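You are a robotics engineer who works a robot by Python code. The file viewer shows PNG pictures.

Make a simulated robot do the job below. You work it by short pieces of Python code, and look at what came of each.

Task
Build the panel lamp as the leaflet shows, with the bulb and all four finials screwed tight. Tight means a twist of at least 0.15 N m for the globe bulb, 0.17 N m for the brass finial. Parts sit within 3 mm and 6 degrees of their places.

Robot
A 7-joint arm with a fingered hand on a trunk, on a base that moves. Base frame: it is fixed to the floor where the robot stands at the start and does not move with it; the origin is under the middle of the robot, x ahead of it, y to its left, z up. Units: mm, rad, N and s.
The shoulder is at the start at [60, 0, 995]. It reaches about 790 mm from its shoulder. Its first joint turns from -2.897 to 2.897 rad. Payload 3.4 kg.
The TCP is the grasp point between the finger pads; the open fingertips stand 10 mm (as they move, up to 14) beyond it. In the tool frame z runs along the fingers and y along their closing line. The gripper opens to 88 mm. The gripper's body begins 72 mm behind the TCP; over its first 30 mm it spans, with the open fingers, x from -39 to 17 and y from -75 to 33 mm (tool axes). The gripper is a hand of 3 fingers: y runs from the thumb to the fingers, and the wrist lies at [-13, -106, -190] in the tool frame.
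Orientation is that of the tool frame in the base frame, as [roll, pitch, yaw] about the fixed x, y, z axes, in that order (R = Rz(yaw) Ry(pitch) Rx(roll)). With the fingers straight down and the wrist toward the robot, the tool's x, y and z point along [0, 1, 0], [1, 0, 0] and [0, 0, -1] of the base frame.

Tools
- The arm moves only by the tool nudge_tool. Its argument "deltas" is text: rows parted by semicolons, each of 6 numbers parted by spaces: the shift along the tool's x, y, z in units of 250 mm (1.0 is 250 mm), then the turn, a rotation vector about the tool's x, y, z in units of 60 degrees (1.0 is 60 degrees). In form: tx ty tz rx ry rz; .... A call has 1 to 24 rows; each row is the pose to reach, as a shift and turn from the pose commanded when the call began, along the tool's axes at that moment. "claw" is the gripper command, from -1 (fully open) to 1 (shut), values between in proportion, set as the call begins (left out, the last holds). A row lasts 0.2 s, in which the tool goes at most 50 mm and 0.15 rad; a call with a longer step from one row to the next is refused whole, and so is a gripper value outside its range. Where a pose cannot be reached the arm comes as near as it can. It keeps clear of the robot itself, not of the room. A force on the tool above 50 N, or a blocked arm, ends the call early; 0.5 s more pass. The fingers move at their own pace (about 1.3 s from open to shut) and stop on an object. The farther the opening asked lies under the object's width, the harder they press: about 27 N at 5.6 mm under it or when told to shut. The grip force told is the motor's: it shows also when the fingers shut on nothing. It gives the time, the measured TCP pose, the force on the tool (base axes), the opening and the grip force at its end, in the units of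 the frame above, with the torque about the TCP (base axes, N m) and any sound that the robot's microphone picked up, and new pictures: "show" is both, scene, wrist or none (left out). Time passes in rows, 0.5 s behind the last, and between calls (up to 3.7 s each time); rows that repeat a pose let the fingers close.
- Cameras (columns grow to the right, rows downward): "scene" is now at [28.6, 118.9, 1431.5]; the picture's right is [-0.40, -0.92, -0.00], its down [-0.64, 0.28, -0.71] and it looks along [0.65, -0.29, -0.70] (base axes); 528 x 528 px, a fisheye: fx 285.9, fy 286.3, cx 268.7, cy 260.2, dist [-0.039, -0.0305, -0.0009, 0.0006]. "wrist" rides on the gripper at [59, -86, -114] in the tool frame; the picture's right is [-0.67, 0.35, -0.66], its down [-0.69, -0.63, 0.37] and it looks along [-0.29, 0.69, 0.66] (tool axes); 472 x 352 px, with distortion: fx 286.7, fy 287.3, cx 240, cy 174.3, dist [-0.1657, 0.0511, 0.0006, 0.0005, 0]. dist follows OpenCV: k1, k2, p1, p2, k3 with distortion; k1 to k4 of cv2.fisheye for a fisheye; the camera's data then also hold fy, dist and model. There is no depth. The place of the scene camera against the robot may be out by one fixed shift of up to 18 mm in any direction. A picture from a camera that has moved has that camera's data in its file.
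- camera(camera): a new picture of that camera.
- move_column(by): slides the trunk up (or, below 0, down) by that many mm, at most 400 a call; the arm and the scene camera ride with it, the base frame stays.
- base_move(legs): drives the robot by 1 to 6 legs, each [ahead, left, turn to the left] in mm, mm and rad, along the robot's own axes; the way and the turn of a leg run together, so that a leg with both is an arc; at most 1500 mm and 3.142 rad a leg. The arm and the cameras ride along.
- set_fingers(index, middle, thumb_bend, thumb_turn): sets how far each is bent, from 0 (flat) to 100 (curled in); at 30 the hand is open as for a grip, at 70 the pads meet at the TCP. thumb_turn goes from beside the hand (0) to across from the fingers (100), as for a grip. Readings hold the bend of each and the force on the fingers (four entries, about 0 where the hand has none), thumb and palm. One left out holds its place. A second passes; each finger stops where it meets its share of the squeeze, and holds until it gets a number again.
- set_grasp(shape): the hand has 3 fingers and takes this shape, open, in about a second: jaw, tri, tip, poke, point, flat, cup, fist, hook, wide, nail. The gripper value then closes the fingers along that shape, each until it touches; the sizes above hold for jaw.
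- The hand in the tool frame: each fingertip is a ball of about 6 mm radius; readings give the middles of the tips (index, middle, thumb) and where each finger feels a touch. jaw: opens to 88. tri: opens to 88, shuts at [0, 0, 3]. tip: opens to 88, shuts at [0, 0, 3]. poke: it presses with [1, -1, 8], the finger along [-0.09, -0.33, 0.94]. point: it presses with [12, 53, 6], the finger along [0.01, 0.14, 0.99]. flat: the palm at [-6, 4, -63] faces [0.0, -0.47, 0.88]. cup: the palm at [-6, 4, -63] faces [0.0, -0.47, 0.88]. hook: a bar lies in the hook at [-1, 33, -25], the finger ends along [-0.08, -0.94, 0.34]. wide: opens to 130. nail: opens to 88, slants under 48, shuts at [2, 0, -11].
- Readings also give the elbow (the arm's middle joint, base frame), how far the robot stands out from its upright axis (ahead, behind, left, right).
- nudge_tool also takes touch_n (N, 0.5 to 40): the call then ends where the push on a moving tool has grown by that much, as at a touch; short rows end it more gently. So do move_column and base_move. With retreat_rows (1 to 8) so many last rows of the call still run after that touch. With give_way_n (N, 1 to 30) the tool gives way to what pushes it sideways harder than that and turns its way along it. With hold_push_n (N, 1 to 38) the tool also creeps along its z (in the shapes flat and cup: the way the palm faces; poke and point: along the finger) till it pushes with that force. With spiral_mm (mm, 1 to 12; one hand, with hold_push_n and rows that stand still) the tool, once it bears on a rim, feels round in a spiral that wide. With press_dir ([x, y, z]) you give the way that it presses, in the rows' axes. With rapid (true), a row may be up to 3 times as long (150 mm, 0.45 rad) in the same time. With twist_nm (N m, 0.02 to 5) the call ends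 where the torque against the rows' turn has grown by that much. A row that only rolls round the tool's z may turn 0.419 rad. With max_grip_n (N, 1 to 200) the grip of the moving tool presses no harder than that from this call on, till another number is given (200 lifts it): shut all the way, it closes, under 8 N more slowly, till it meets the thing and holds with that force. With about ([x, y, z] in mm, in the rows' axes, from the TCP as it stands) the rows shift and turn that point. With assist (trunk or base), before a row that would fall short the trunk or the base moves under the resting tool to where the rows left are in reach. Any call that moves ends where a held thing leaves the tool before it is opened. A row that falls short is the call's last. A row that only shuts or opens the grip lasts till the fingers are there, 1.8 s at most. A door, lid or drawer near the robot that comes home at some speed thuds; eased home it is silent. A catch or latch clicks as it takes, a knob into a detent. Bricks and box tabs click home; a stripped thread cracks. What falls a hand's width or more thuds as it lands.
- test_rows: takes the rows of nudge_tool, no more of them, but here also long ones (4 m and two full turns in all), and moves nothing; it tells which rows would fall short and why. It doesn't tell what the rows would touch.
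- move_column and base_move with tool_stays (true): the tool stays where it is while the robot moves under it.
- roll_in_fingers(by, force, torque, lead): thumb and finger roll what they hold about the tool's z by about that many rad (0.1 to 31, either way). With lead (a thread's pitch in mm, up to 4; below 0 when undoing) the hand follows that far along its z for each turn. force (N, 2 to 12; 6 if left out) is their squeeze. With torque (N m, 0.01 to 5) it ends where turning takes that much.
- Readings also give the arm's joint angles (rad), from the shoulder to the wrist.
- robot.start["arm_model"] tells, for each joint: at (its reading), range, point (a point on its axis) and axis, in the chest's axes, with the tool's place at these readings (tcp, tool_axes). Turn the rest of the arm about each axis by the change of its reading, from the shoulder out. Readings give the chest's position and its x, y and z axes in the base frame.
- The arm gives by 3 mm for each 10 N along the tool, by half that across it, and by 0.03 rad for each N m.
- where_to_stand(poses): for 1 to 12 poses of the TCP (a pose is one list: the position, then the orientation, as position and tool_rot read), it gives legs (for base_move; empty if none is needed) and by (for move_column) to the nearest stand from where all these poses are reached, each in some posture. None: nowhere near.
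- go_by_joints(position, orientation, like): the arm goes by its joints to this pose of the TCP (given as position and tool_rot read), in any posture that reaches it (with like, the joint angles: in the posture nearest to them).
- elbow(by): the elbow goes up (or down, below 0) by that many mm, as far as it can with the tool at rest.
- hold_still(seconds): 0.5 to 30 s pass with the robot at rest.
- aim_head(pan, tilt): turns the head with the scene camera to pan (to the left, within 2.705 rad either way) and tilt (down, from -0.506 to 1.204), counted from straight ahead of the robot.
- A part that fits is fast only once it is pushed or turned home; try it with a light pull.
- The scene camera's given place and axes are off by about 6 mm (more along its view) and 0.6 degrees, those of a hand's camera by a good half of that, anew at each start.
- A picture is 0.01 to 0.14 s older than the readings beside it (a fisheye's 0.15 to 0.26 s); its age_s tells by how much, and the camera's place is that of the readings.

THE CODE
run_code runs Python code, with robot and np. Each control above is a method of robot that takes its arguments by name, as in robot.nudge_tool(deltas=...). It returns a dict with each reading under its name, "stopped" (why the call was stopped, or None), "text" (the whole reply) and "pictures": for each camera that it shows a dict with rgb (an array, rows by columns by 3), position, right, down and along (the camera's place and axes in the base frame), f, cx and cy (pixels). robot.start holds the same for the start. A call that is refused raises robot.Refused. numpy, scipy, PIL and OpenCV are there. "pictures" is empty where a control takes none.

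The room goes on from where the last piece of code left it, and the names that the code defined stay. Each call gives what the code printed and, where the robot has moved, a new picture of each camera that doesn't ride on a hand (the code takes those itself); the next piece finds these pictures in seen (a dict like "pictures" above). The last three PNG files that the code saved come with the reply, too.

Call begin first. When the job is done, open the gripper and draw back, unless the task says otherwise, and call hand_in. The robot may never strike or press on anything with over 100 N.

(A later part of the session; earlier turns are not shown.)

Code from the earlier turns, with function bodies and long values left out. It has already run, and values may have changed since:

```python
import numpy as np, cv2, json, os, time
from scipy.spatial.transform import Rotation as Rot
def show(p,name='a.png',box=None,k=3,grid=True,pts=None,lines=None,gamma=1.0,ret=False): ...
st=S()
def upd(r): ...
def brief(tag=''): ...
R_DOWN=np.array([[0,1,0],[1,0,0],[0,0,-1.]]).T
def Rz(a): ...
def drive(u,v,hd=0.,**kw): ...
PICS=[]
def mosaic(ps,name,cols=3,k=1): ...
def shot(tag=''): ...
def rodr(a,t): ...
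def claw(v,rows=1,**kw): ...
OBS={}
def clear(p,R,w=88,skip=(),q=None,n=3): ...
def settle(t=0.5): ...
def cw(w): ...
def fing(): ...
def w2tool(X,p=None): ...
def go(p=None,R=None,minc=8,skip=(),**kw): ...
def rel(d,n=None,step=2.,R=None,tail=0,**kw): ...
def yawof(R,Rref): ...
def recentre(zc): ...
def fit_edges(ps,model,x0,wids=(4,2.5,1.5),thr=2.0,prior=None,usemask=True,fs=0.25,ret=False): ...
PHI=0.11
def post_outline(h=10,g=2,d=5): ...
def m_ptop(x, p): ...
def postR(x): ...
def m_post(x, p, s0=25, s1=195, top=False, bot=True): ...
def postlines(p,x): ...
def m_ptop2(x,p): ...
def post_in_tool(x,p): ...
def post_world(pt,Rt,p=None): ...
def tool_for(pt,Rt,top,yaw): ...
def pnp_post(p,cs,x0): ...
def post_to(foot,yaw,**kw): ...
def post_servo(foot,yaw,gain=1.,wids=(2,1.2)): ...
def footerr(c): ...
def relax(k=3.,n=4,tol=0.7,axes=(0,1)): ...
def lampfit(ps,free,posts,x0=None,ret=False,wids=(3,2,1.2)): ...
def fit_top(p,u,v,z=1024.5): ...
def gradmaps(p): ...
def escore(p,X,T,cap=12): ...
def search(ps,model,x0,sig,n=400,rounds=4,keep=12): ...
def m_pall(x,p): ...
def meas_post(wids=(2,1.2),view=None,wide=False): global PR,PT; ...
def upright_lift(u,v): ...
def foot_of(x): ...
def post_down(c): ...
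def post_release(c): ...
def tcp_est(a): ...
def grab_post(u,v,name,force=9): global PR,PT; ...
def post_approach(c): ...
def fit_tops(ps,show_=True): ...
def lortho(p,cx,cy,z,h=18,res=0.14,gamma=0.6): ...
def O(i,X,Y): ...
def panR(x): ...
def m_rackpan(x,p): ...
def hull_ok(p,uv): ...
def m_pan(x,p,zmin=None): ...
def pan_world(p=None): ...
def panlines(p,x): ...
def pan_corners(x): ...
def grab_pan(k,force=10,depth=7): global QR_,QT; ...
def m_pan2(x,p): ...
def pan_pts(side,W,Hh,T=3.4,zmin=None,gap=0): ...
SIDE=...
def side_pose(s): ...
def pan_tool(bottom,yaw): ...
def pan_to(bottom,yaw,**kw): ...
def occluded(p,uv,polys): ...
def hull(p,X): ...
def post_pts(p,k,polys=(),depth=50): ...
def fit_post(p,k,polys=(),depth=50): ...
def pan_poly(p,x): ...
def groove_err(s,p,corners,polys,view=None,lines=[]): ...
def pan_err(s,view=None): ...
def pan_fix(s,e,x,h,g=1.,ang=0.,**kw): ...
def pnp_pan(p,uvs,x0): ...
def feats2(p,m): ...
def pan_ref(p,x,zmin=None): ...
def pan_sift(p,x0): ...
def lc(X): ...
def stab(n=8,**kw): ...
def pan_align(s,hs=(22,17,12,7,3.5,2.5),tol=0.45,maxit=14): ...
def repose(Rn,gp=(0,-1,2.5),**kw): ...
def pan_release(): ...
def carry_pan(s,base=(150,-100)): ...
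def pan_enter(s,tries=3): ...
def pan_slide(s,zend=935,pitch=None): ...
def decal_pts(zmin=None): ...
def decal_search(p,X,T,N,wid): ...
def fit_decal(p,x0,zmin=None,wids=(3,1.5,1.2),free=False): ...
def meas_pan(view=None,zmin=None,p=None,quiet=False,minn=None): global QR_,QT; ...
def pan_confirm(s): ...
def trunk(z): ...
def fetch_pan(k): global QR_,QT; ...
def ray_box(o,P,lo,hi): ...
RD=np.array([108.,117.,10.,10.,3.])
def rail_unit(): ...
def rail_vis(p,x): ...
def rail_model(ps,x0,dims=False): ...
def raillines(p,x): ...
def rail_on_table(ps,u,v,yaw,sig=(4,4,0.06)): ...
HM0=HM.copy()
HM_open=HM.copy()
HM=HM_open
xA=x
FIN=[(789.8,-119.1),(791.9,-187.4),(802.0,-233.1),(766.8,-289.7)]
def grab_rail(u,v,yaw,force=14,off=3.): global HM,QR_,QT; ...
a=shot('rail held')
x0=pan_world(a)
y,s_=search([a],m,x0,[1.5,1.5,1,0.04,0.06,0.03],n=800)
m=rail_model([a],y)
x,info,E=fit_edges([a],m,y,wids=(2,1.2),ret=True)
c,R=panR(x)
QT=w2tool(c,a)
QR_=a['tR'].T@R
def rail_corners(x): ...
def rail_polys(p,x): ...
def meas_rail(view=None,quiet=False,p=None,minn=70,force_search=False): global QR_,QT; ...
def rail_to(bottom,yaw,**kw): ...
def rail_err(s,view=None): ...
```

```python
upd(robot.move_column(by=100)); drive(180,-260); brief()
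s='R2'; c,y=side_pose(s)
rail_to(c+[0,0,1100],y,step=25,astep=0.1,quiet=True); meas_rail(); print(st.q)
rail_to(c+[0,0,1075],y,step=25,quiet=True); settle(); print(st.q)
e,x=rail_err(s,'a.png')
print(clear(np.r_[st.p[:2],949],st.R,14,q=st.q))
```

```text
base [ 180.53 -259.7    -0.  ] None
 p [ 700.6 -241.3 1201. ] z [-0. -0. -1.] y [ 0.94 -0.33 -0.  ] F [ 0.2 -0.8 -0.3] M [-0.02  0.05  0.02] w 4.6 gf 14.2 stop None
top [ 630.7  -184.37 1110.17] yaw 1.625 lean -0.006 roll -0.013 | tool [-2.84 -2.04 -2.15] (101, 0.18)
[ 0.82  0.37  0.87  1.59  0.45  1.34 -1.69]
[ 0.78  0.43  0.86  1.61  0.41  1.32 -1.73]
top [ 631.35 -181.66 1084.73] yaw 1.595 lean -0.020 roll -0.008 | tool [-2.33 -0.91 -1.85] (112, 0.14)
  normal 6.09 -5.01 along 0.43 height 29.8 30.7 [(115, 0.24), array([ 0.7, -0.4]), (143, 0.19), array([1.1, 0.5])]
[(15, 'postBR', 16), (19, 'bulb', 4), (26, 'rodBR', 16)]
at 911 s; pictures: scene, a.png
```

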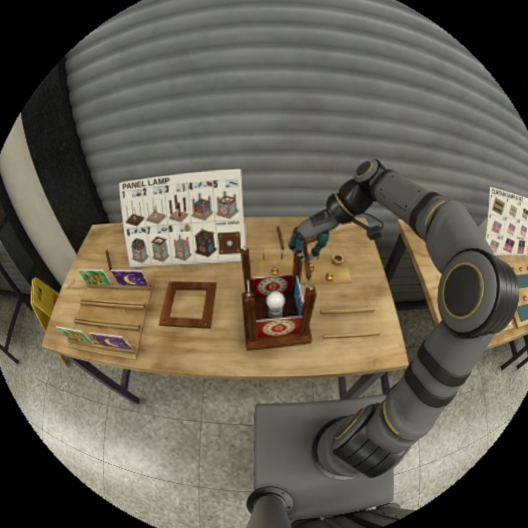

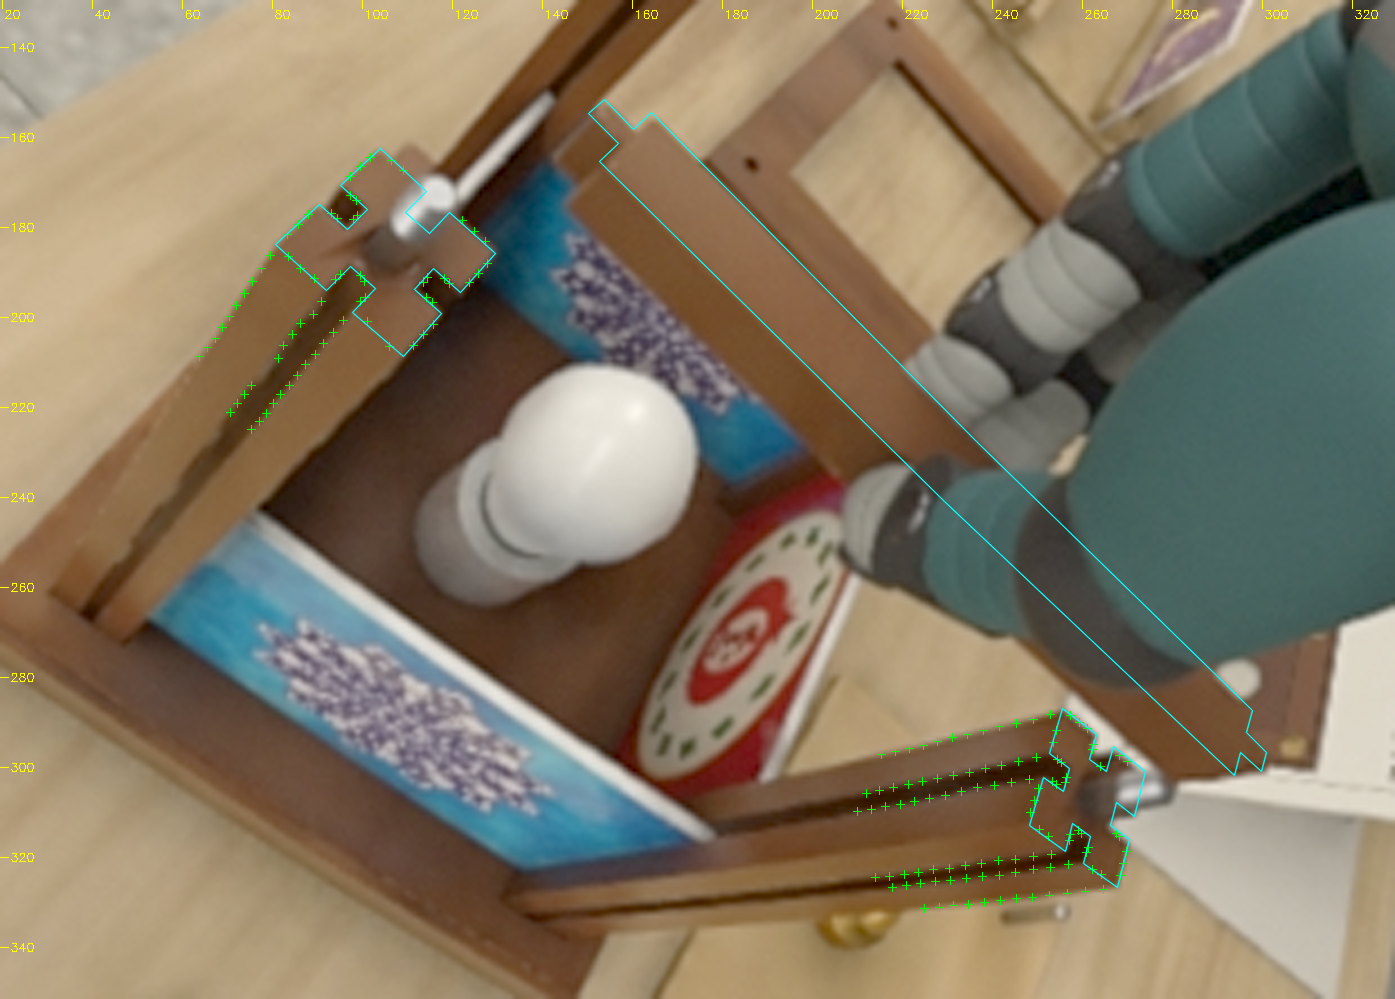

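```python
def rail_fix(s,e,x,h,g=1.,ang=0.,**kw):
    Rs=Rz(PHI+SIDE[s][2]); n,w=Rs[:,0],Rs[:,1]; b=rail_corners(x).mean(0)
    dyaw=(e[0,0]-e[1,0])/RD[1]*g
    dR=Rz(dyaw)@rodr(w,-x[4]*ang*0.7)@rodr(n,-x[5]*ang)
    bn=b-n*e[:,0].mean()*g-w*e[:,1].mean()*g+[0,0,h-e[:,2].mean()]
    return rel(bn+dR@(st.p-b)-st.p,R=dR@st.R,step=3,tail=1,n=max(2,int(abs(dyaw)/0.03)+1,int(np.linalg.norm(bn-b)/3)+1),**kw)
def rail_align(s,hs=(22,17,12,7,3.5,2.5),tol=0.45,maxit=14):
    e,x=rail_err(s); i=0
    for it in range(maxit):
        bad=np.abs(e[:,0]).max()>2.5 or abs(e[:,1].mean())>2 or abs(x[5])>0.02
        h=hs[min(i,len(hs)-1)]
        if bad and it: h=max(e[:,2].min(),h)
        else: i+=1
        rail_fix(s,e,x,h,1. if i<3 or bad else 0.75,1. if i<2 else (0.6 if max(abs(x[4])/3,abs(x[5]))>0.012 else 0)); e,x=rail_err(s)
        if i>=len(hs)-1 and np.abs(e[:,0]).max()<tol and abs(e[:,1].mean())<0.6 and e[:,2].max()<5: break
    return e,x
e,x=rail_align(s,hs=(22,17,11,6,3.5,2.8))
e,x=rail_err(s,'a.png'); brief(); fing()
```

```text
top [ 631.26 -181.7  1084.81] yaw 1.587 lean -0.019 roll -0.019 | tool [-2.23 -0.93 -1.93] (112, 0.14)
  normal 6.48 -5.54 along 0.42 height 29.2 31.4 [(115, 0.23), array([ 0.7, -0.3]), (143, 0.17), array([1.1, 0.5])]
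top [ 633.19 -181.95 1076.4 ] yaw 1.725 lean -0.007 roll 0.017 | tool [-3.16 -1.78 -3.33] (87, 0.19)
  normal -2.70 1.46 along -1.27 height 22.9 20.9 [(133, 0.19), array([0.6, 0.3]), (135, 0.24), array([0.7, 1. ])]
top [ 630.97 -180.79 1077.03] yaw 1.722 lean 0.030 roll 0.009 | tool [-3.07 -2.1  -3.62] (110, 0.15)
  normal -1.33 2.33 along 0.88 height 23.0 22.0 [(121, 0.18), array([0.5, 0. ]), (141, 0.19), array([1.1, 1.1])]
top [ 632.41 -181.58 1072.53] yaw 1.713 lean 0.038 roll 0.030 | tool [-3.31 -3.39 -5.49] (113, 0.24)
  normal -2.46 0.21 along -0.44 height 19.8 16.3 [(119, 0.21), array([0.5, 0.7]), (122, 0.19), array([0.6, 1.5])]
top [ 631.04 -181.05 1069.84] yaw 1.778 lean -0.035 roll 0.023 | tool [-3.8  -2.88 -4.38] (95, 0.19)
  normal -4.54 5.77 along 0.15 height 16.7 14.0 [(110, 0.22), array([0.1, 0.2]), (141, 0.24), array([-0.2,  1.1])]
top [ 631.78 -178.95 1065.29] yaw 1.653 lean 0.008 roll -0.038 | tool [-3.83  0.08 -0.55] (94, 0.2)
  normal 3.76 -0.38 along -0.27 height 8.5 13.0 [(113, 0.21), array([0.8, 0.8]), (119, 0.16), array([1.3, 1.7])]
top [ 631.43 -182.92 1066.92] yaw 1.699 lean -0.016 roll 0.017 | tool [-2.91 -1.45 -2.64] (93, 0.2)
  normal -1.38 0.05 along 0.31 height 13.4 11.4 [(110, 0.16), array([ 0.5, -0.5]), (112, 0.2), array([0.3, 0.2])]
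top [ 631.17 -181.12 1065.61] yaw 1.681 lean -0.005 roll 0.012 | tool [-3.37 -0.97 -3.28] (101, 0.24)
  normal -0.05 -0.73 along 0.39 height 11.8 10.4 [(113, 0.35), array([0.3, 0.9]), (114, 0.19), array([0.4, 1.7])]
top [ 629.85 -181.1  1059.39] yaw 1.678 lean 0.060 roll -0.016 | tool [-2.65  1.15 -1.34] (96, 0.19)
  normal 1.37 0.19 along 1.19 height 4.0 5.8 [(103, 0.23), array([ 0.1, -0.8]), (100, 0.15), array([0.4, 0.2])]
top [ 630.57 -181.79 1059.87] yaw 1.681 lean 0.059 roll -0.026 | tool [-1.72 -0.35 -3.13] (103, 0.2)
  normal -0.15 -0.93 along 0.70 height 3.8 6.9 [(105, 0.19), array([ 0.4, -0.2]), (113, 0.15), array([0.6, 0.8])]
top [ 632.54 -181.32 1057.42] yaw 1.524 lean 0.001 roll 0.020 | tool [-2.04 -0.44 -2.64] (99, 0.18)
  normal 10.22 -8.89 along -0.59 height 4.1 1.7 [(121, 0.21), array([ 1. , -0.4]), (78, 0.16), array([0.5, 0.4])]
top [ 629.44 -185.17 1062.21] yaw 1.809 lean 0.018 roll 0.030 | tool [ 0.34 -3.12 -7.05] (100, 0.17)
  normal -10.97 2.75 along 2.95 height 9.5 6.0 [(97, 0.18), array([0.5, 0.5]), (131, 0.24), array([0.8, 1.4])]
top [ 634.65 -179.14 1059.14] yaw 1.730 lean 0.031 roll 0.024 | tool [-2.21 -2.81 -6.37] (107, 0.21)
  normal -1.75 2.86 along -2.43 height 6.0 3.3 [(113, 0.18), array([0.1, 1.1]), (112, 0.18), array([2.1, 2.2])]
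top [ 633.94 -180.07 1058.28] yaw 1.624 lean 0.005 roll -0.057 | tool [-3.17 -2.15 -5.43] (103, 0.2)
  normal 3.78 -3.25 along -2.79 height 0.5 7.1 [(112, 0.21), array([0.3, 1.1]), (104, 0.16), array([1.1, 1.6])]
top [ 634.41 -179.31 1055.85] yaw 1.678 lean -0.052 roll -0.012 | tool [-3.88 -1.55 -4.13] (108, 0.18)
  normal 3.22 0.92 along -2.38 height 0.7 2.1 [(113, 0.19), array([ 0.6, -0.3]), (100, 0.18), array([2. , 1.8])]
top [ 634.41 -179.2  1055.69] yaw 1.677 lean -0.066 roll -0.013 | tool [-3.9  -1.46 -3.97] (106, 0.2)
  normal 3.52 1.06 along -2.39 height 0.5 2.0 [(113, 0.2), array([ 0.6, -0.3]), (98, 0.15), array([2. , 1.9])]
 p [ 630.2 -177.8 1052. ] z [-0.03  0.12 -0.99] y [-0.12  0.99  0.12] F [5.9 1.7 2.2] M [ 0.02 -0.02 -0.04] w 6.0 gf 14.2 stop None
w 6.0 gf 14.2 tips [[4.0, 7.5, 4.2], [-8.8, 8.3, 1.7], [-0.9, -10.5, 1.9]] ff [10.6, 3.7, 0.1, 0.0, 12.9, 0.0] bend [68.0, 69.0, 67.0, 100.0]
at 925 s; pictures: scene, a.png
```

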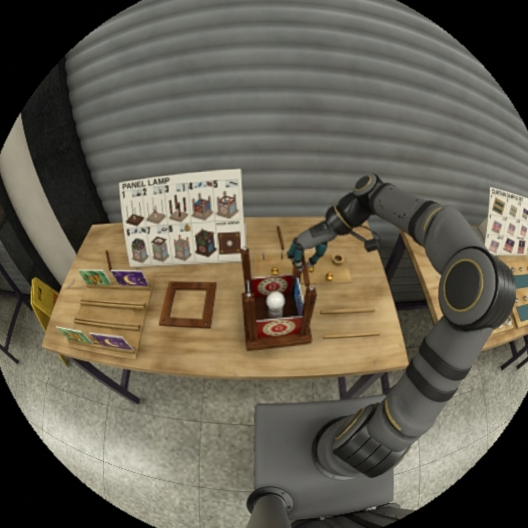

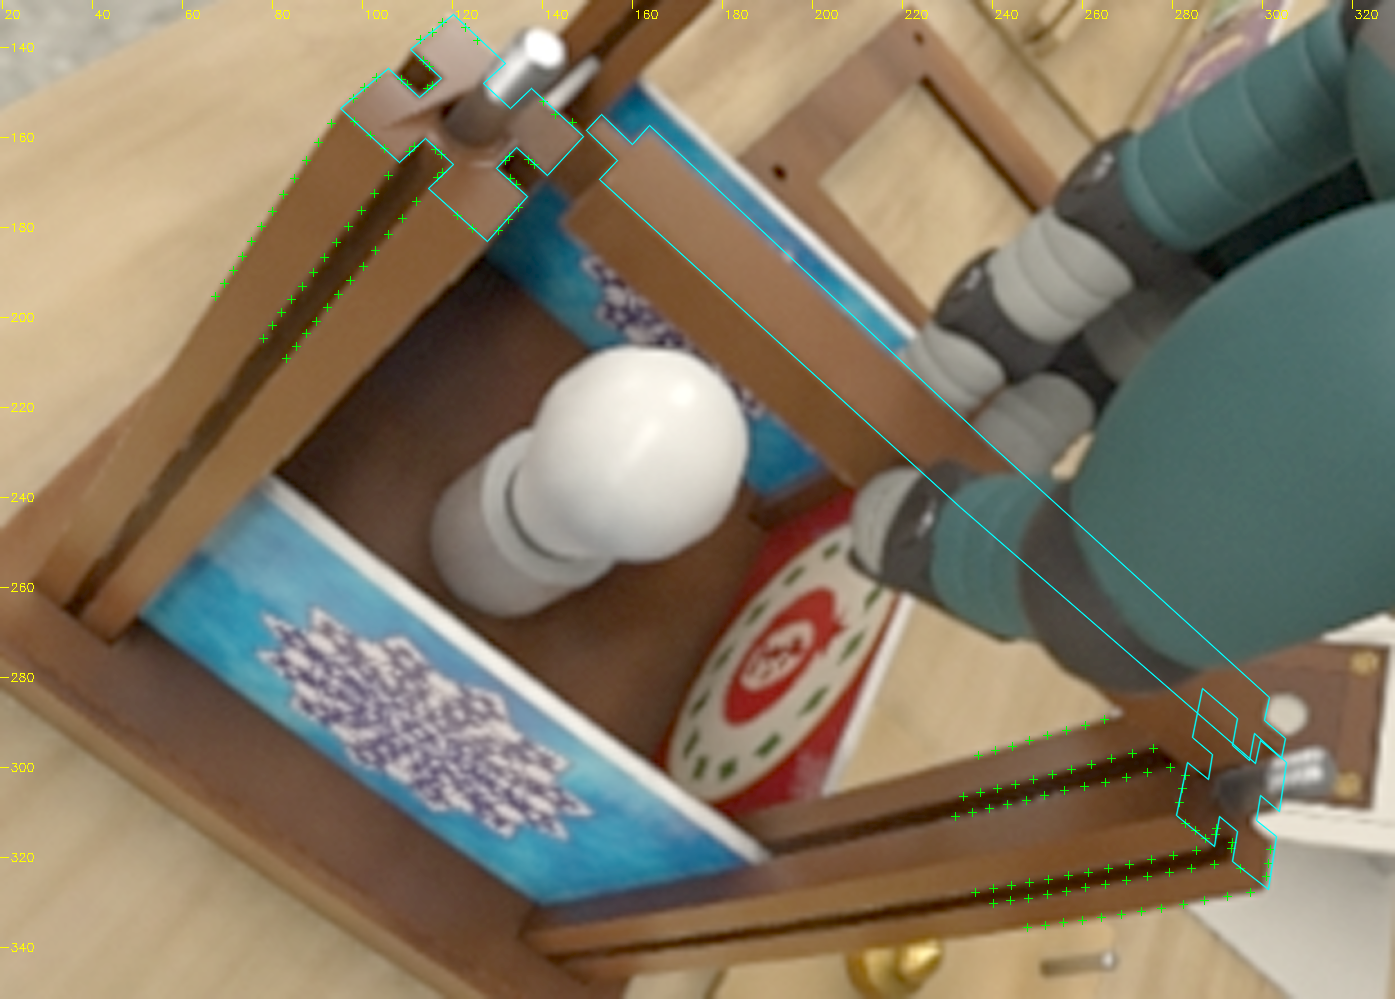

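```python
rel([1.0,0.2,2],step=1,tail=1); brief()
rel([0,0,22],step=3,touch_n=4); brief(); fing()
meas_rail('a.png',force_search=True)
ps=PICS[-18:]
mosaic([ {**p,'rgb':p['rgb'][120:330,110:330]} for p in ps],'b.png',cols=6,k=1.2) if False else None
import PIL.Image as PI
im=np.concatenate([np.concatenate([p['rgb'][130:330,110:330] for p in ps[i*6:i*6+6]],1) for i in range(3)],0)
PI.fromarray(im).save('b.png')
```

```text
p [ 630.8 -178.  1053.8] z [-0.03  0.12 -0.99] y [-0.12  0.99  0.12] F [4.8 1.7 0.9] M [ 0.01 -0.03 -0.11] w 4.6 gf 13.9 stop None
 p [ 628.6 -178.9 1074.1] z [-0.04  0.11 -0.99] y [-0.12  0.99  0.12] F [0.3 0.  0.2] M [-0.03 -0.    0.01] w 4.8 gf 13.8 stop None
w 4.8 gf 13.8 tips [[5.3, 6.3, 2.7], [-10.2, 8.2, 2.5], [-1.6, -10.5, 2.3]] ff [9.2, 3.2, 0.0, 0.0, 12.2, 0.0] bend [68.0, 68.0, 67.0, 100.0]
top [ 632.63 -179.9  1076.98] yaw 1.693 lean -0.058 roll 0.007 | tool [-3.78 -1.15 -3.11] (122, 0.19)
at 929 s; pictures: scene, a.png, b.png
```

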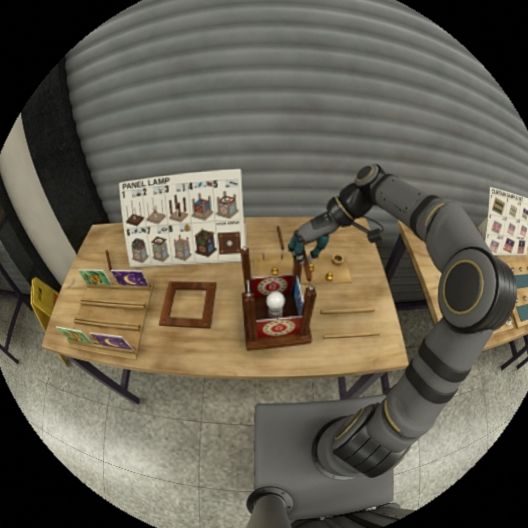

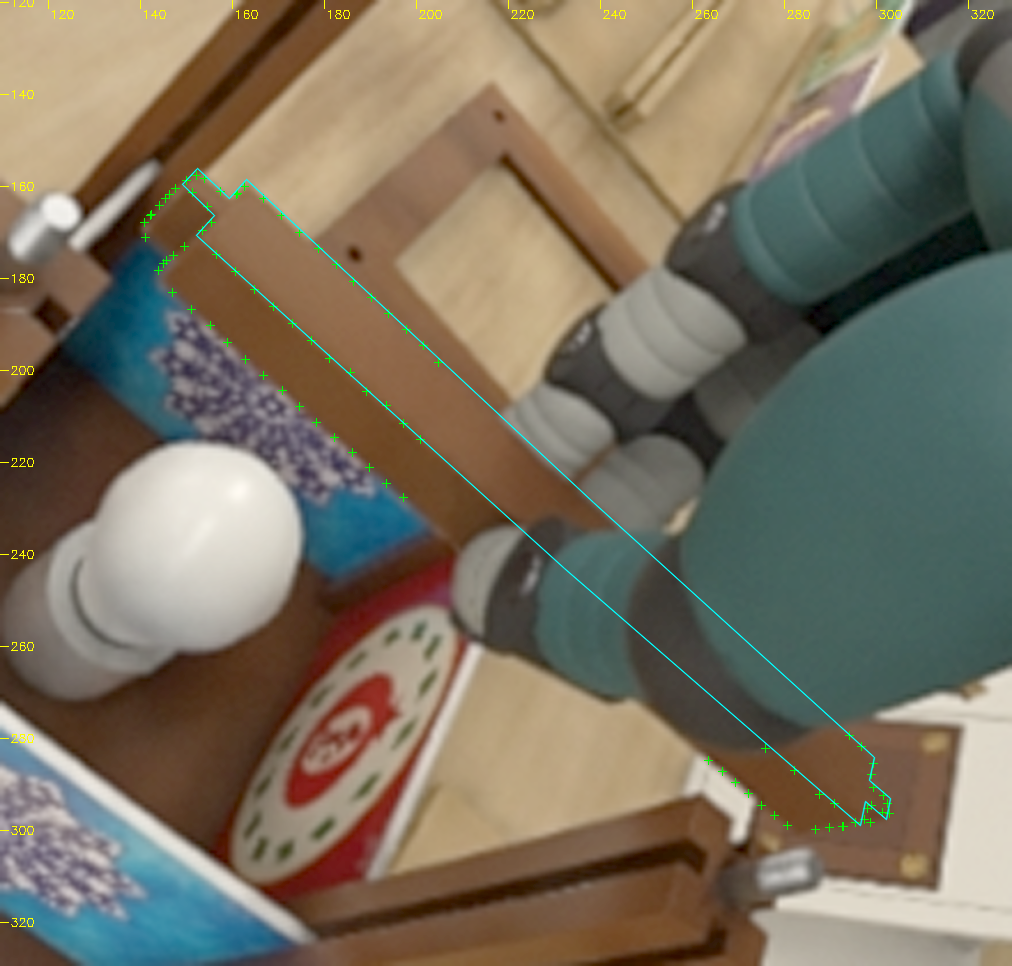

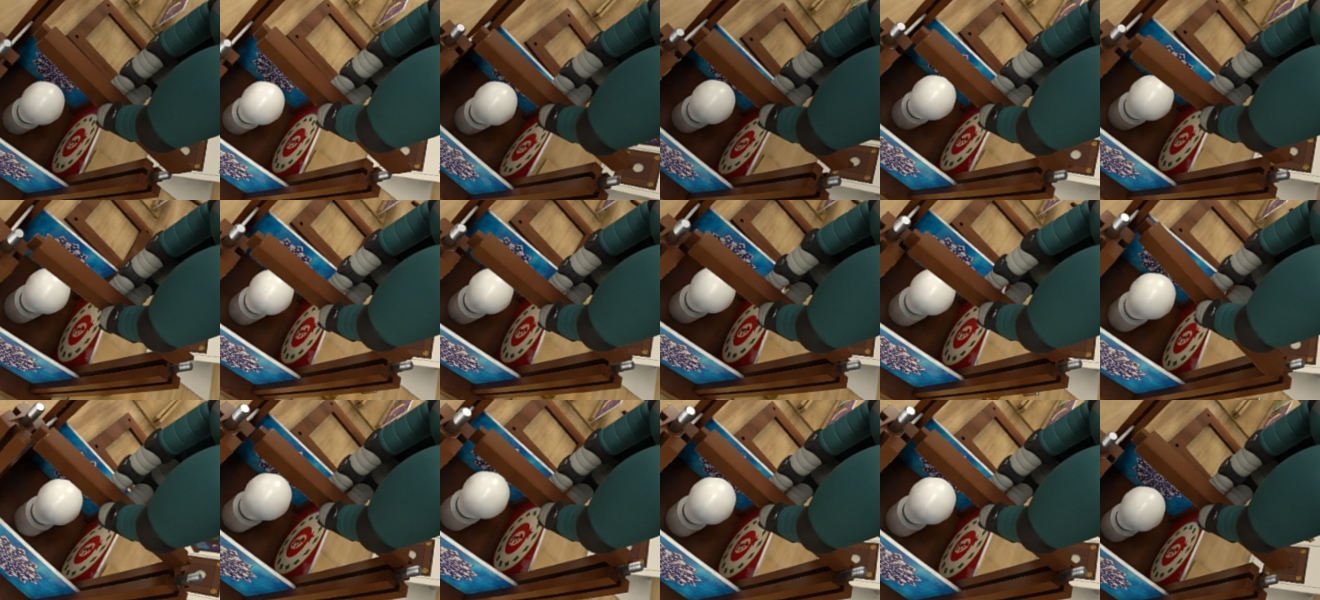

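```python
go([st.p[0],st.p[1],1110],quiet=True,minc=4)
go([690,-340,1110],Rz(-0.3)@R_DOWN,step=25,astep=0.1,quiet=True); meas_rail(force_search=True)
go([690,-340,1060],quiet=True); trunk(1000); brief()
go([695,-345,850],quiet=True); meas_rail('a.png',force_search=True); fing()
def inhand():
    p,x=meas_rail(quiet=True,force_search=True); e=Rot.from_matrix(R_DOWN@QR_).as_euler('ZYX'); return np.r_[QT,e]
def wob(n=8,mv=True):
    o=[]
    for i in range(n):
        if mv: rel([0,0,4*(-1)**i],R=Rz(0.02*(-1)**i)@st.R,n=2,tail=1)
        else: robot.hold_still(seconds=0.5)
        o.append(inhand()); 
    o=np.array(o); print('yaw',np.round(o[:,3],3).tolist()); print('std',np.round(o.std(0)*[1,1,1,100,100,100],2),'mean',np.round(o.mean(0)*[1,1,1,100,100,100],2)); fing()
wob(8); wob(6,False)
```

```text
top [ 687.76 -344.88 1110.4 ] yaw -0.307 lean 0.066 roll -0.032 | tool [-3.78 -0.52 -1.4 ] (113, 0.09)
 p [ 690.5 -340.3 1059.9] z [-0.    0.01 -1.  ] y [ 0.95 -0.3  -0.  ] F [ 0.5  1.4 -0.2] M [-0.06 -0.04  0.  ] w 5.7 gf 13.8 stop None
top [ 693.19 -348.66  851.72] yaw -0.314 lean 0.067 roll -0.058 | tool [-4.66 -1.14 -0.85] (123, 0.08)
w 5.7 gf 14.1 tips [[5.3, 6.3, 2.7], [-8.8, 8.8, 2.1], [0.4, -9.2, 2.1]] ff [9.0, 3.6, 0.0, 0.0, 12.7, 0.1] bend [69.0, 70.0, 67.0, 100.0]
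yaw [0.055, 0.053, 0.029, 0.027, 0.028, 0.029, 0.029, 0.028]
std [0.45 0.5  0.41 1.1  0.32 0.77] mean [-4.4   0.57 -1.42  3.47  9.66 -4.35]
w 4.3 gf 14.1 tips [[4.5, 7.0, 3.9], [-9.2, 7.4, 2.9], [-0.9, -9.1, 0.9]] ff [8.7, 4.3, 0.0, 0.0, 13.1, 0.1] bend [68.0, 68.0, 68.0, 100.0]
yaw [0.027, 0.027, 0.029, 0.029, 0.028, 0.029]
std [0.   0.03 0.04 0.07 0.11 0.09] mean [-3.95  0.44 -1.22  2.8   9.43 -4.71]
w 4.3 gf 14.1 tips [[4.5, 7.0, 3.9], [-9.2, 7.4, 2.9], [-0.9, -9.1, 0.9]] ff [8.7, 4.3, 0.0, 0.0, 13.1, 0.1] bend [68.0, 68.0, 68.0, 100.0]
at 949 s; pictures: scene, a.png
```

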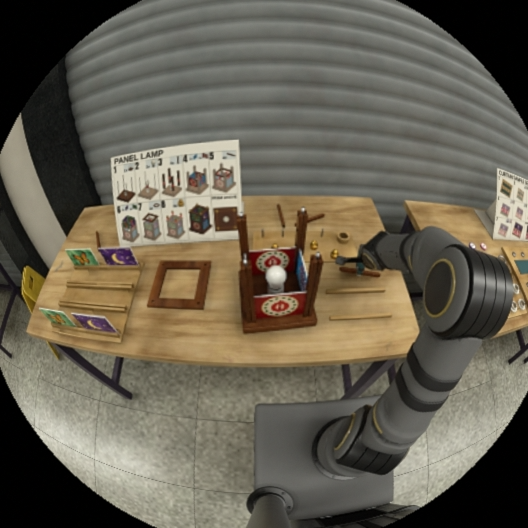

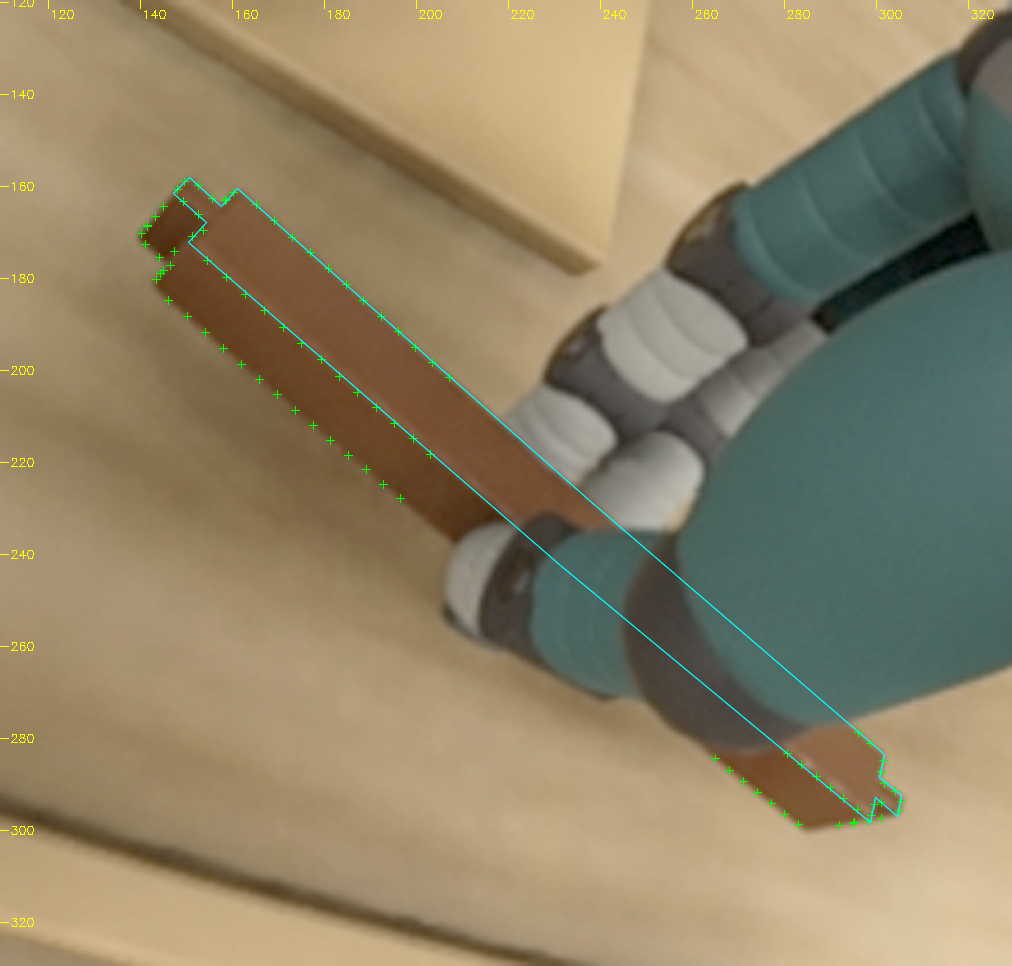

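```python
def wob(n=8,da=0.06,dz=5):
    o=[]
    for i in range(n):
        rel(np.array([dz*0.5,0,dz])*(-1)**i,R=Rz(da*(-1)**i)@st.R,n=3,tail=1)
        o.append(np.r_[inhand(),st.w]); 
    o=np.array(o); print('yaw',np.round(o[:,3],3).tolist()); print('std',np.round(o.std(0)*[1,1,1,100,100,100,1],2),'mean',np.round(o.mean(0)*[1,1,1,100,100,100,1],2)); fing()
print('14N'); wob(12)
print('22N'); claw(1,rows=5,max_grip_n=22); wob(12)
print('8N'); claw(1,rows=5,max_grip_n=8); wob(12)
```

```text
14N
yaw [0.029, 0.028, 0.027, 0.027, 0.027, 0.028, -0.002, 0.003, 0.012, 0.014, 0.042, 0.044]
std [0.38 0.51 0.42 1.34 0.22 0.59 0.32] mean [-4.4   0.19 -1.24  2.32  9.41 -4.43  3.98]
w 3.6 gf 14.3 tips [[4.5, 7.0, 3.9], [-9.6, 9.4, 2.9], [-0.9, -8.9, 1.8]] ff [8.7, 4.5, 0.1, 0.1, 13.1, 0.1] bend [68.0, 68.0, 68.0, 100.0]
22N
yaw [0.057, 0.06, 0.059, 0.032, 0.033, 0.028, 0.027, 0.026, 0.024, 0.022, 0.022, 0.017]
std [0.56 0.51 0.42 1.48 0.66 0.47 0.04] mean [-3.6  -0.14 -1.24  3.39 11.61 -4.46  2.78]
w 2.8 gf 22.5 tips [[6.2, 7.4, 4.0], [-8.1, 7.7, 2.3], [1.7, -9.6, 1.1]] ff [14.7, 7.1, 0.0, 0.0, 21.8, 0.0] bend [68.0, 69.0, 67.0, 100.0]
8N
yaw [0.023, 0.024, 0.026, 0.071, 0.057, 0.058, 0.059, 0.059, 0.041, 0.035, 0.049, 0.047]
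std [0.45 0.5  0.43 1.53 0.8  1.54 0.25] mean [-3.66 -0.63 -0.26  4.58  8.03 -2.05  3.65]
w 3.2 gf 7.8 tips [[6.2, 7.4, 4.0], [-8.5, 8.1, 3.0], [0.2, -10.8, 2.8]] ff [6.0, 2.6, 0.0, 0.0, 8.6, 0.0] bend [68.0, 68.0, 67.0, 100.0]
at 992 s; pictures: scene
```

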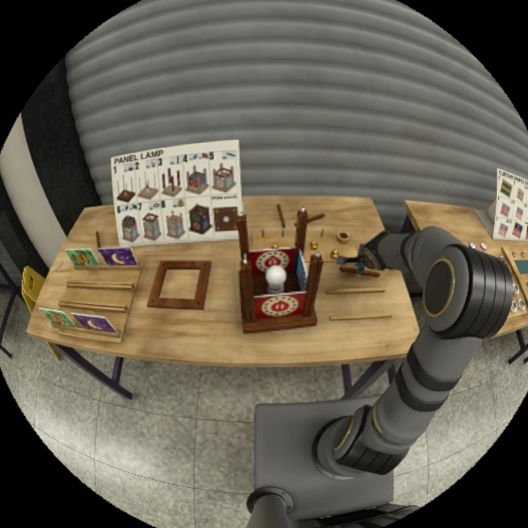

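```python
claw(1,rows=4,max_grip_n=16); fing()
r=upd(robot.set_fingers(index=70,middle=70,thumb_bend=70)); fing(); print(r['text'][:900])
wob(16)
meas_rail('a.png')
```

```text
w 2.3 gf 15.4 tips [[4.5, 7.1, 4.8], [-10.0, 8.1, 2.4], [0.1, -10.6, 3.2]] ff [11.6, 4.9, 0.0, 0.0, 16.4, 0.0] bend [67.0, 68.0, 68.0, 100.0]
w 8.1 gf 4.1 tips [[4.8, 9.8, 4.2], [-9.3, 4.7, 3.8], [-0.3, -12.2, 4.4]] ff [0.2, 4.0, 0.0, 0.1, 4.3, 0.0] bend [65.0, 70.0, 69.0, 100.0]
clock: 993.6
position: [509.3, -585.3, 849.6]
tool_rot: [3.138, -0.004, 0.881]
force: [0.0, 0.2, -0.3]
mean force: [0.0, 0.19, -0.36]
moment: [0.01, -0.01, 0.0]
grip_width: 8.1
gripper_force: 4.1
shape: fingers
bend: [65.0, 70.0, 69.0, 100.0]
finger forces: [0.2, 4.0, 0.0, 0.1, 4.3, 0.0]
fingertips: [[4.8, 9.8, 4.2], [-9.3, 4.7, 3.8], [-0.3, -12.2, 4.4]]
touch: [-, [-8.7, 1.2, 4.1], [-0.7, -7.5, 3.9]]
joint angles: [0.471, 0.332, 0.302, 2.046, -0.833, 0.188, 0.855]
elbow: [206.8, -410.9, 1236.6]
trunk travel left (down, up): [-473.0, 117.0]
robot x, y, heading: [66.9, -309.1, -0.396]
stands out: [551.0, 266.0, 275.0, 280.0]
chest position: [67.7, -306.6, 999.8]
chest axes: [[0.9232, -0.3842, 0.0002], [0.3842, 0.9232, -0.0004], [-0.0001, 0.0004, 1.0]]
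head pan, tilt: [-0.002, 0.85]
Traceback (most recent call last):
  File "code119", line 3, in <module>
    wob(16)
    ~~~^^^^
  File "code118", line 5, in wob
    o.append(np.r_[inhand(),st.w]);
                   ~~~~~~^^
  File "code117", line 6, in inhand
    p,x=meas_rail(quiet=True,force_search=True); e=Rot.from_matrix(R_DOWN@QR_).as_euler('ZYX'); return np.r_[QT,e]
        ~~~~~~~~~^^^^^^^^^^^^^^^^^^^^^^^^^^^^^^
  File "code113", line 18, in meas_rail
    if not good: raise RuntimeError('rail fit lost %s'%(info,))
                 ^^^^^^^^^^^^^^^^^^^^^^^^^^^^^^^^^^^^^^^^^^^^^^
RuntimeError: rail fit lost (40, 0.21)
at 995 s; pictures: scene, a.png
```

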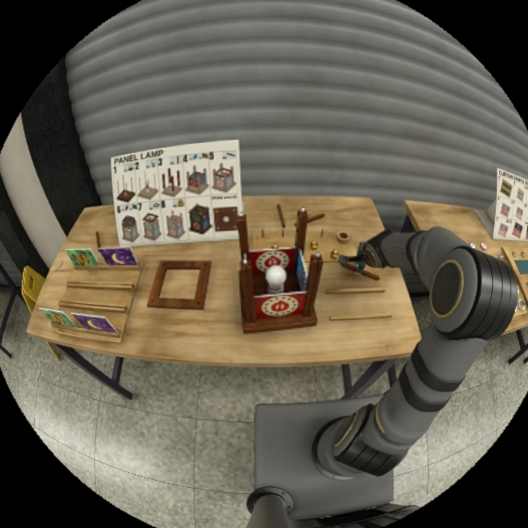

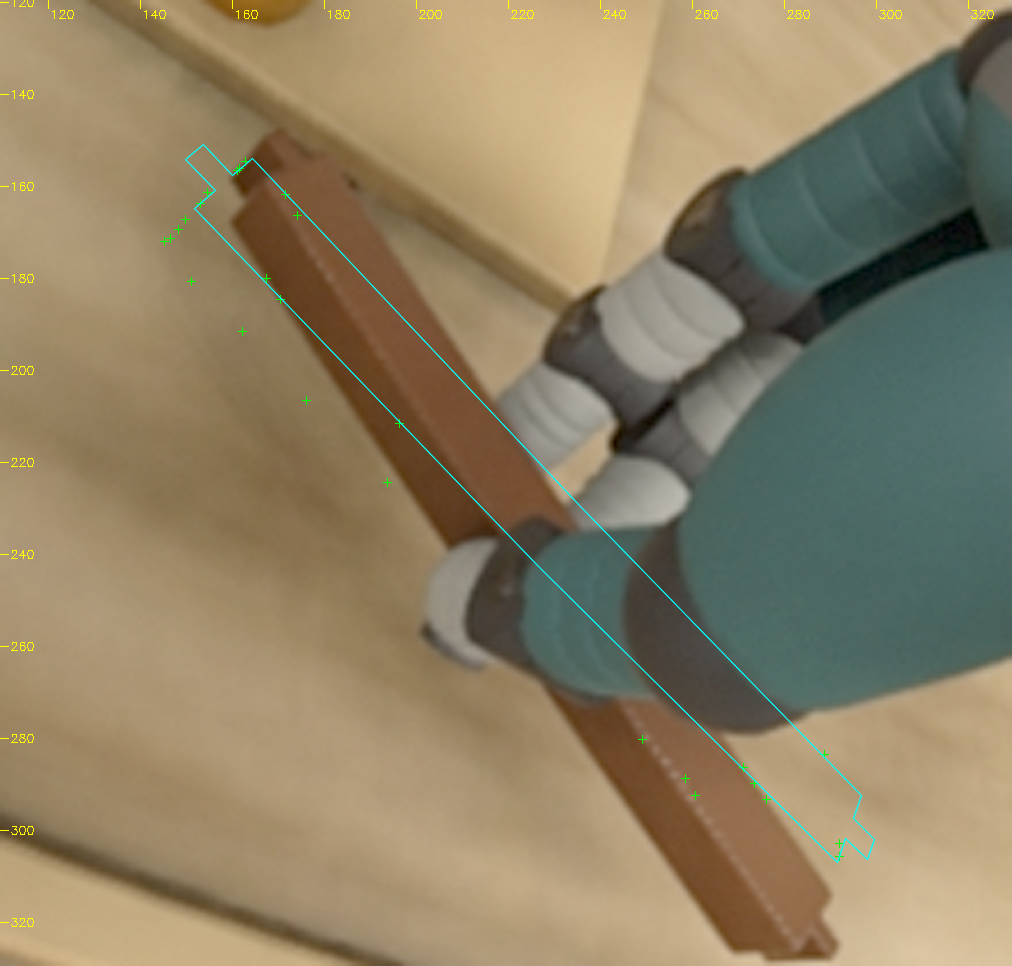

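```python
r=rel([-6,0,-12],step=3,touch_n=2.5); r=rel([0,0,-16],step=0.8,touch_n=2.0); brief(); fing()
claw(cw(28),rows=4); fing()
rel([0,0,30],step=5); settle(); HM=HM_open; a=shot('rail')
x,info=rail_on_table([a],st.p[0],st.p[1]-4,yawof(st.R)-0.25,(4,4,0.1)); print(x,info)
show(a,'a.png',k=2,lines=raillines(a,x))
```

```text
p [ 691.6 -343.9  830.6] z [ 0.  0. -1.] y [ 0.97 -0.24  0.  ] F [-0.1  0.3  0.5] M [ 0.03 -0.02 -0.03] w 7.9 gf 1.3 stop stopped in row 18: the force on the tool changed by as much as was asked; the commanded pose now lies on the row's line, as far along as the tool got
w 7.9 gf 1.3 tips [[5.2, 10.5, 3.9], [-10.2, 10.0, 2.7], [-0.7, -10.9, 3.6]] ff [1.4, 0.1, 0.1, 0.0, 0.7, 0.0] bend [63.0, 66.0, 69.0, 100.0]
w 29.6 gf 0.0 tips [[5.3, 19.9, 2.6], [-8.3, 20.7, 4.5], [-0.7, -20.6, 2.7]] ff [0.0, 0.0, 0.1, 0.0, 0.0, 0.1] bend [57.0, 57.0, 56.0, 100.0]
Traceback (most recent call last):
  File "code120", line 4, in <module>
    x,info=rail_on_table([a],st.p[0],st.p[1]-4,yawof(st.R)-0.25,(4,4,0.1)); print(x,info)
                                               ~~~~~^^^^^^
TypeError: yawof() missing 1 required positional argument: 'Rref'
at 1005 s; pictures: scene
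```

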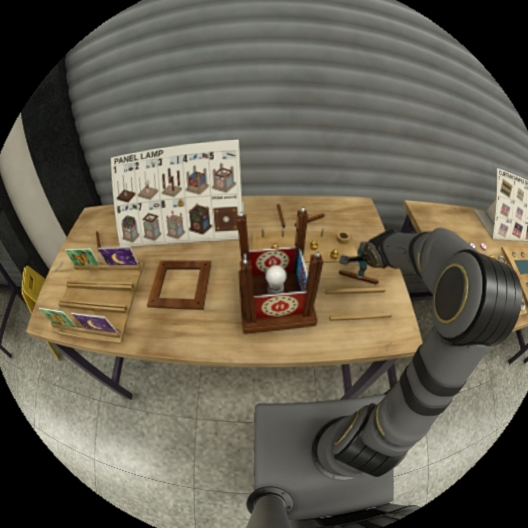

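```python
x,info=rail_on_table([a],st.p[0],st.p[1]-4,-0.35,(4,4,0.12)); print(x,info)
show(a,'a.png',k=2,lines=raillines(a,x))
```

```text
[ 690.51 -351.2   830.5    -0.37    0.      0.  ] (137, 0.13)
at 1005 s; pictures: a.png
```

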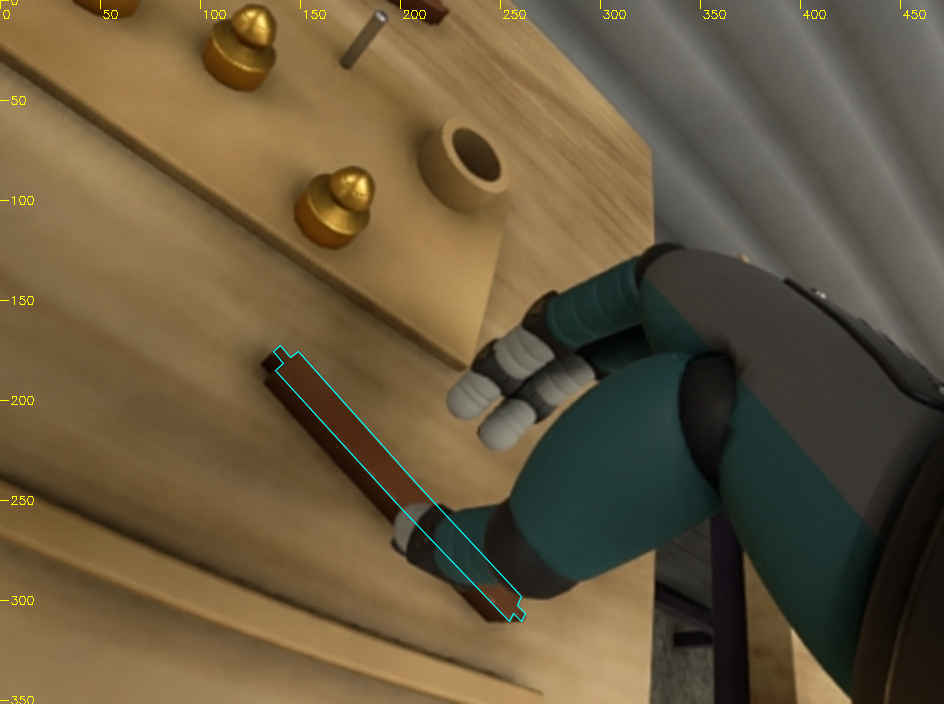

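```python
def grab_rail(u,v,yaw,force=14,off=3.,close=None):
    global QT,QR_,HM
    R=Rz(yaw)@R_DOWN; P=lambda z:np.array([u,v,z])+R@[off,1.5,0]
    go(P(862),R,quiet=True); settle(); HM=HM_open; a=shot('rail'); x,info=rail_on_table([a],u,v,yaw,(2.5,2.5,0.04)); print(x,info)
    if info[0]<80 or info[1]>0.35:
        show(a,'a.png',k=2,lines=raillines(a,x)); raise RuntimeError('rail not where expected')
    u,v,yaw=x[0],x[1],x[3]; R=Rz(yaw)@R_DOWN
    rel(P(838)-tcp_est(a),R=R,step=8,tail=1); r=rel([0,0,-12],step=0.7,touch_n=2.5); brief()
    if not r.get('stopped'): raise RuntimeError('no table')
    rel([0,0,0.8],tail=1,max_grip_n=force)
    if close is None: claw(1,rows=6)
    else: close()
    fing(); brief(); HM=HM0
    QT,QR_=w2tool(x[:3]),st.R.T@Rz(yaw)
    return shot('rail held')
def cl():
    upd(robot.set_fingers(index=64,middle=64,thumb_bend=64)); fing()
    upd(robot.set_fingers(index=70,middle=70,thumb_bend=70))
a=grab_rail(x[0],x[1],x[3],force=40,close=cl)
rel([0,0,16],step=4); fing(); meas_rail('a.png',force_search=True)
```

```text
[ 689.97 -349.91  830.5    -0.36    0.      0.  ] (125, 0.12)
 p [ 693.8 -346.6  830.2] z [ 0.  0. -1.] y [ 0.94 -0.36  0.  ] F [-0.4 -0.1  0.5] M [ 0.01 -0.03  0.03] w 29.8 gf 0.0 stop stopped in row 17: the force on the tool changed by as much as was asked; the commanded pose now lies on the row's line, as far along as the tool got
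w 11.6 gf 0.1 tips [[4.9, 12.4, 3.4], [-8.9, 12.7, 3.3], [1.6, -13.6, 2.4]] ff [0.0, 0.0, 0.0, 0.0, 0.0, 0.0] bend [64.0, 64.0, 62.0, 100.0]
w 3.0 gf 14.4 tips [[4.3, 6.2, 3.1], [-10.1, 5.8, 2.4], [-0.6, -10.6, 4.4]] ff [7.1, 6.0, 0.1, 0.1, 15.1, 0.0] bend [70.0, 70.0, 70.0, 100.0]
 p [ 692.5 -346.9  832.9] z [ 0.  0. -1.] y [ 0.93 -0.36  0.  ] F [0.1 0.1 1.8] M [-0.    0.01 -0.01] w 3.0 gf 14.4 stop None
w 3.2 gf 13.6 tips [[4.2, 5.6, 2.9], [-10.8, 5.0, 1.9], [0.5, -12.3, 3.8]] ff [7.0, 5.8, 0.0, 0.1, 12.9, 0.0] bend [70.0, 71.0, 70.0, 100.0]
top [ 690.44 -350.8   844.41] yaw -0.425 lean -0.078 roll -0.061 | tool [-3.43 -1.62  2.57] (107, 0.12)
at 1015 s; pictures: scene, a.png
```

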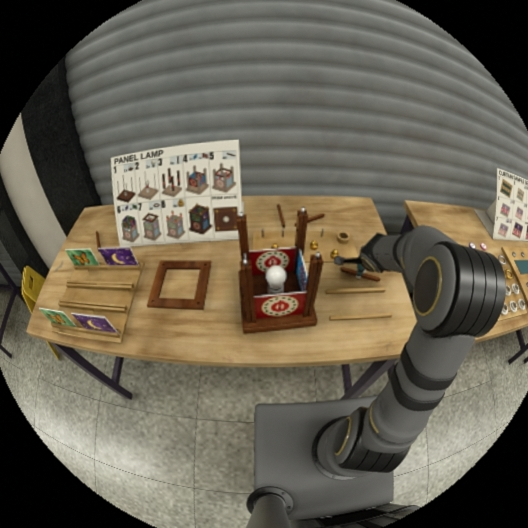

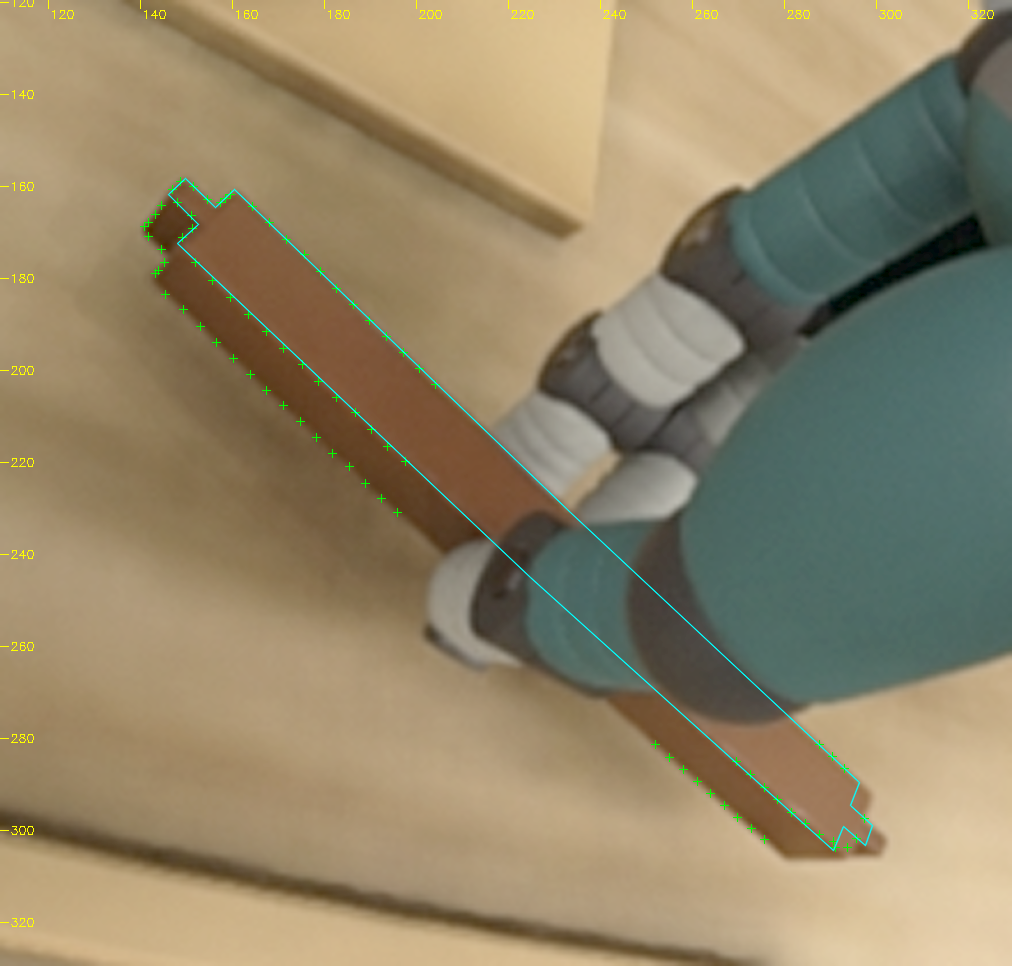

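```python
def meas_rail(view=None,quiet=False,p=None,minn=70,force_search=True,depths=(-4,-2,0,2,4)):
    global QT,QR_
    p=shot('rail held') if p is None else p; x0=pan_world(p); m=rail_model([p],x0); pri=[2,2,1.5,0.05,0.05,0.03]
    y,s_=search([p],m,x0,[1.0,1.0,0.6,0.04,0.03,0.015],n=600) if force_search else (x0,0); m=rail_model([p],y)
    d=y[:3]-p['position']; d/=np.linalg.norm(d); C=[]
    for k in depths:
        x,info,E=fit_edges([p],m,y+np.r_[d*k,0,0,0],wids=(1.8,1.2),ret=True,prior=pri,thr=1.3)
        C.append((escore(p,*m(x,p),cap=8),x,info,E))
    sc,x,info,E=max(C,key=lambda c:c[0])
    good=info[0]>=minn and info[1]<0.27
    if view or not good: show(p,view or 'a.png',box=(110,120,330,330),k=4.6,gamma=0.6,pts=E[0][1][E[0][3]],lines=raillines(p,x))
    if not good: raise RuntimeError('rail fit lost %s'%(info,))
    c,R=panR(x); QT=w2tool(c,p); QR_=p['tR'].T@R
    if not quiet: print('top',c,'yaw %.3f lean %.3f roll %.3f'%tuple(x[3:]),'| tool',QT,info,'%.2f'%sc)
    return p,x
meas_rail(); meas_rail()
wob(14); meas_rail('a.png')
```

```text
top [ 689.39 -350.18  846.18] yaw -0.438 lean -0.087 roll -0.086 | tool [-3.22 -2.82  0.8 ] (120, 0.14) 5.88
top [ 689.34 -350.15  846.25] yaw -0.438 lean -0.090 roll -0.085 | tool [-3.21 -2.87  0.73] (121, 0.15) 5.91
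yaw [-0.07, -0.072, -0.073, -0.075, -0.076, -0.076, -0.08, -0.077, -0.082, -0.08, -0.084, -0.081, -0.083, -0.085]
std [0.43 0.32 0.39 0.45 0.27 0.45 0.03] mean [-3.52 -3.02 -0.03 -7.82 -9.62 -9.54  3.11]
w 3.1 gf 13.3 tips [[4.2, 5.6, 2.9], [-10.1, 3.7, 1.5], [0.5, -12.3, 3.8]] ff [7.1, 5.8, 0.0, 0.0, 12.9, 0.0] bend [70.0, 71.0, 70.0, 100.0]
top [ 690.26 -348.99  846.63] yaw -0.447 lean -0.095 roll -0.104 | tool [-4.3  -3.63 -0.11] (126, 0.14) 5.97
at 1031 s; pictures: scene, a.png
```

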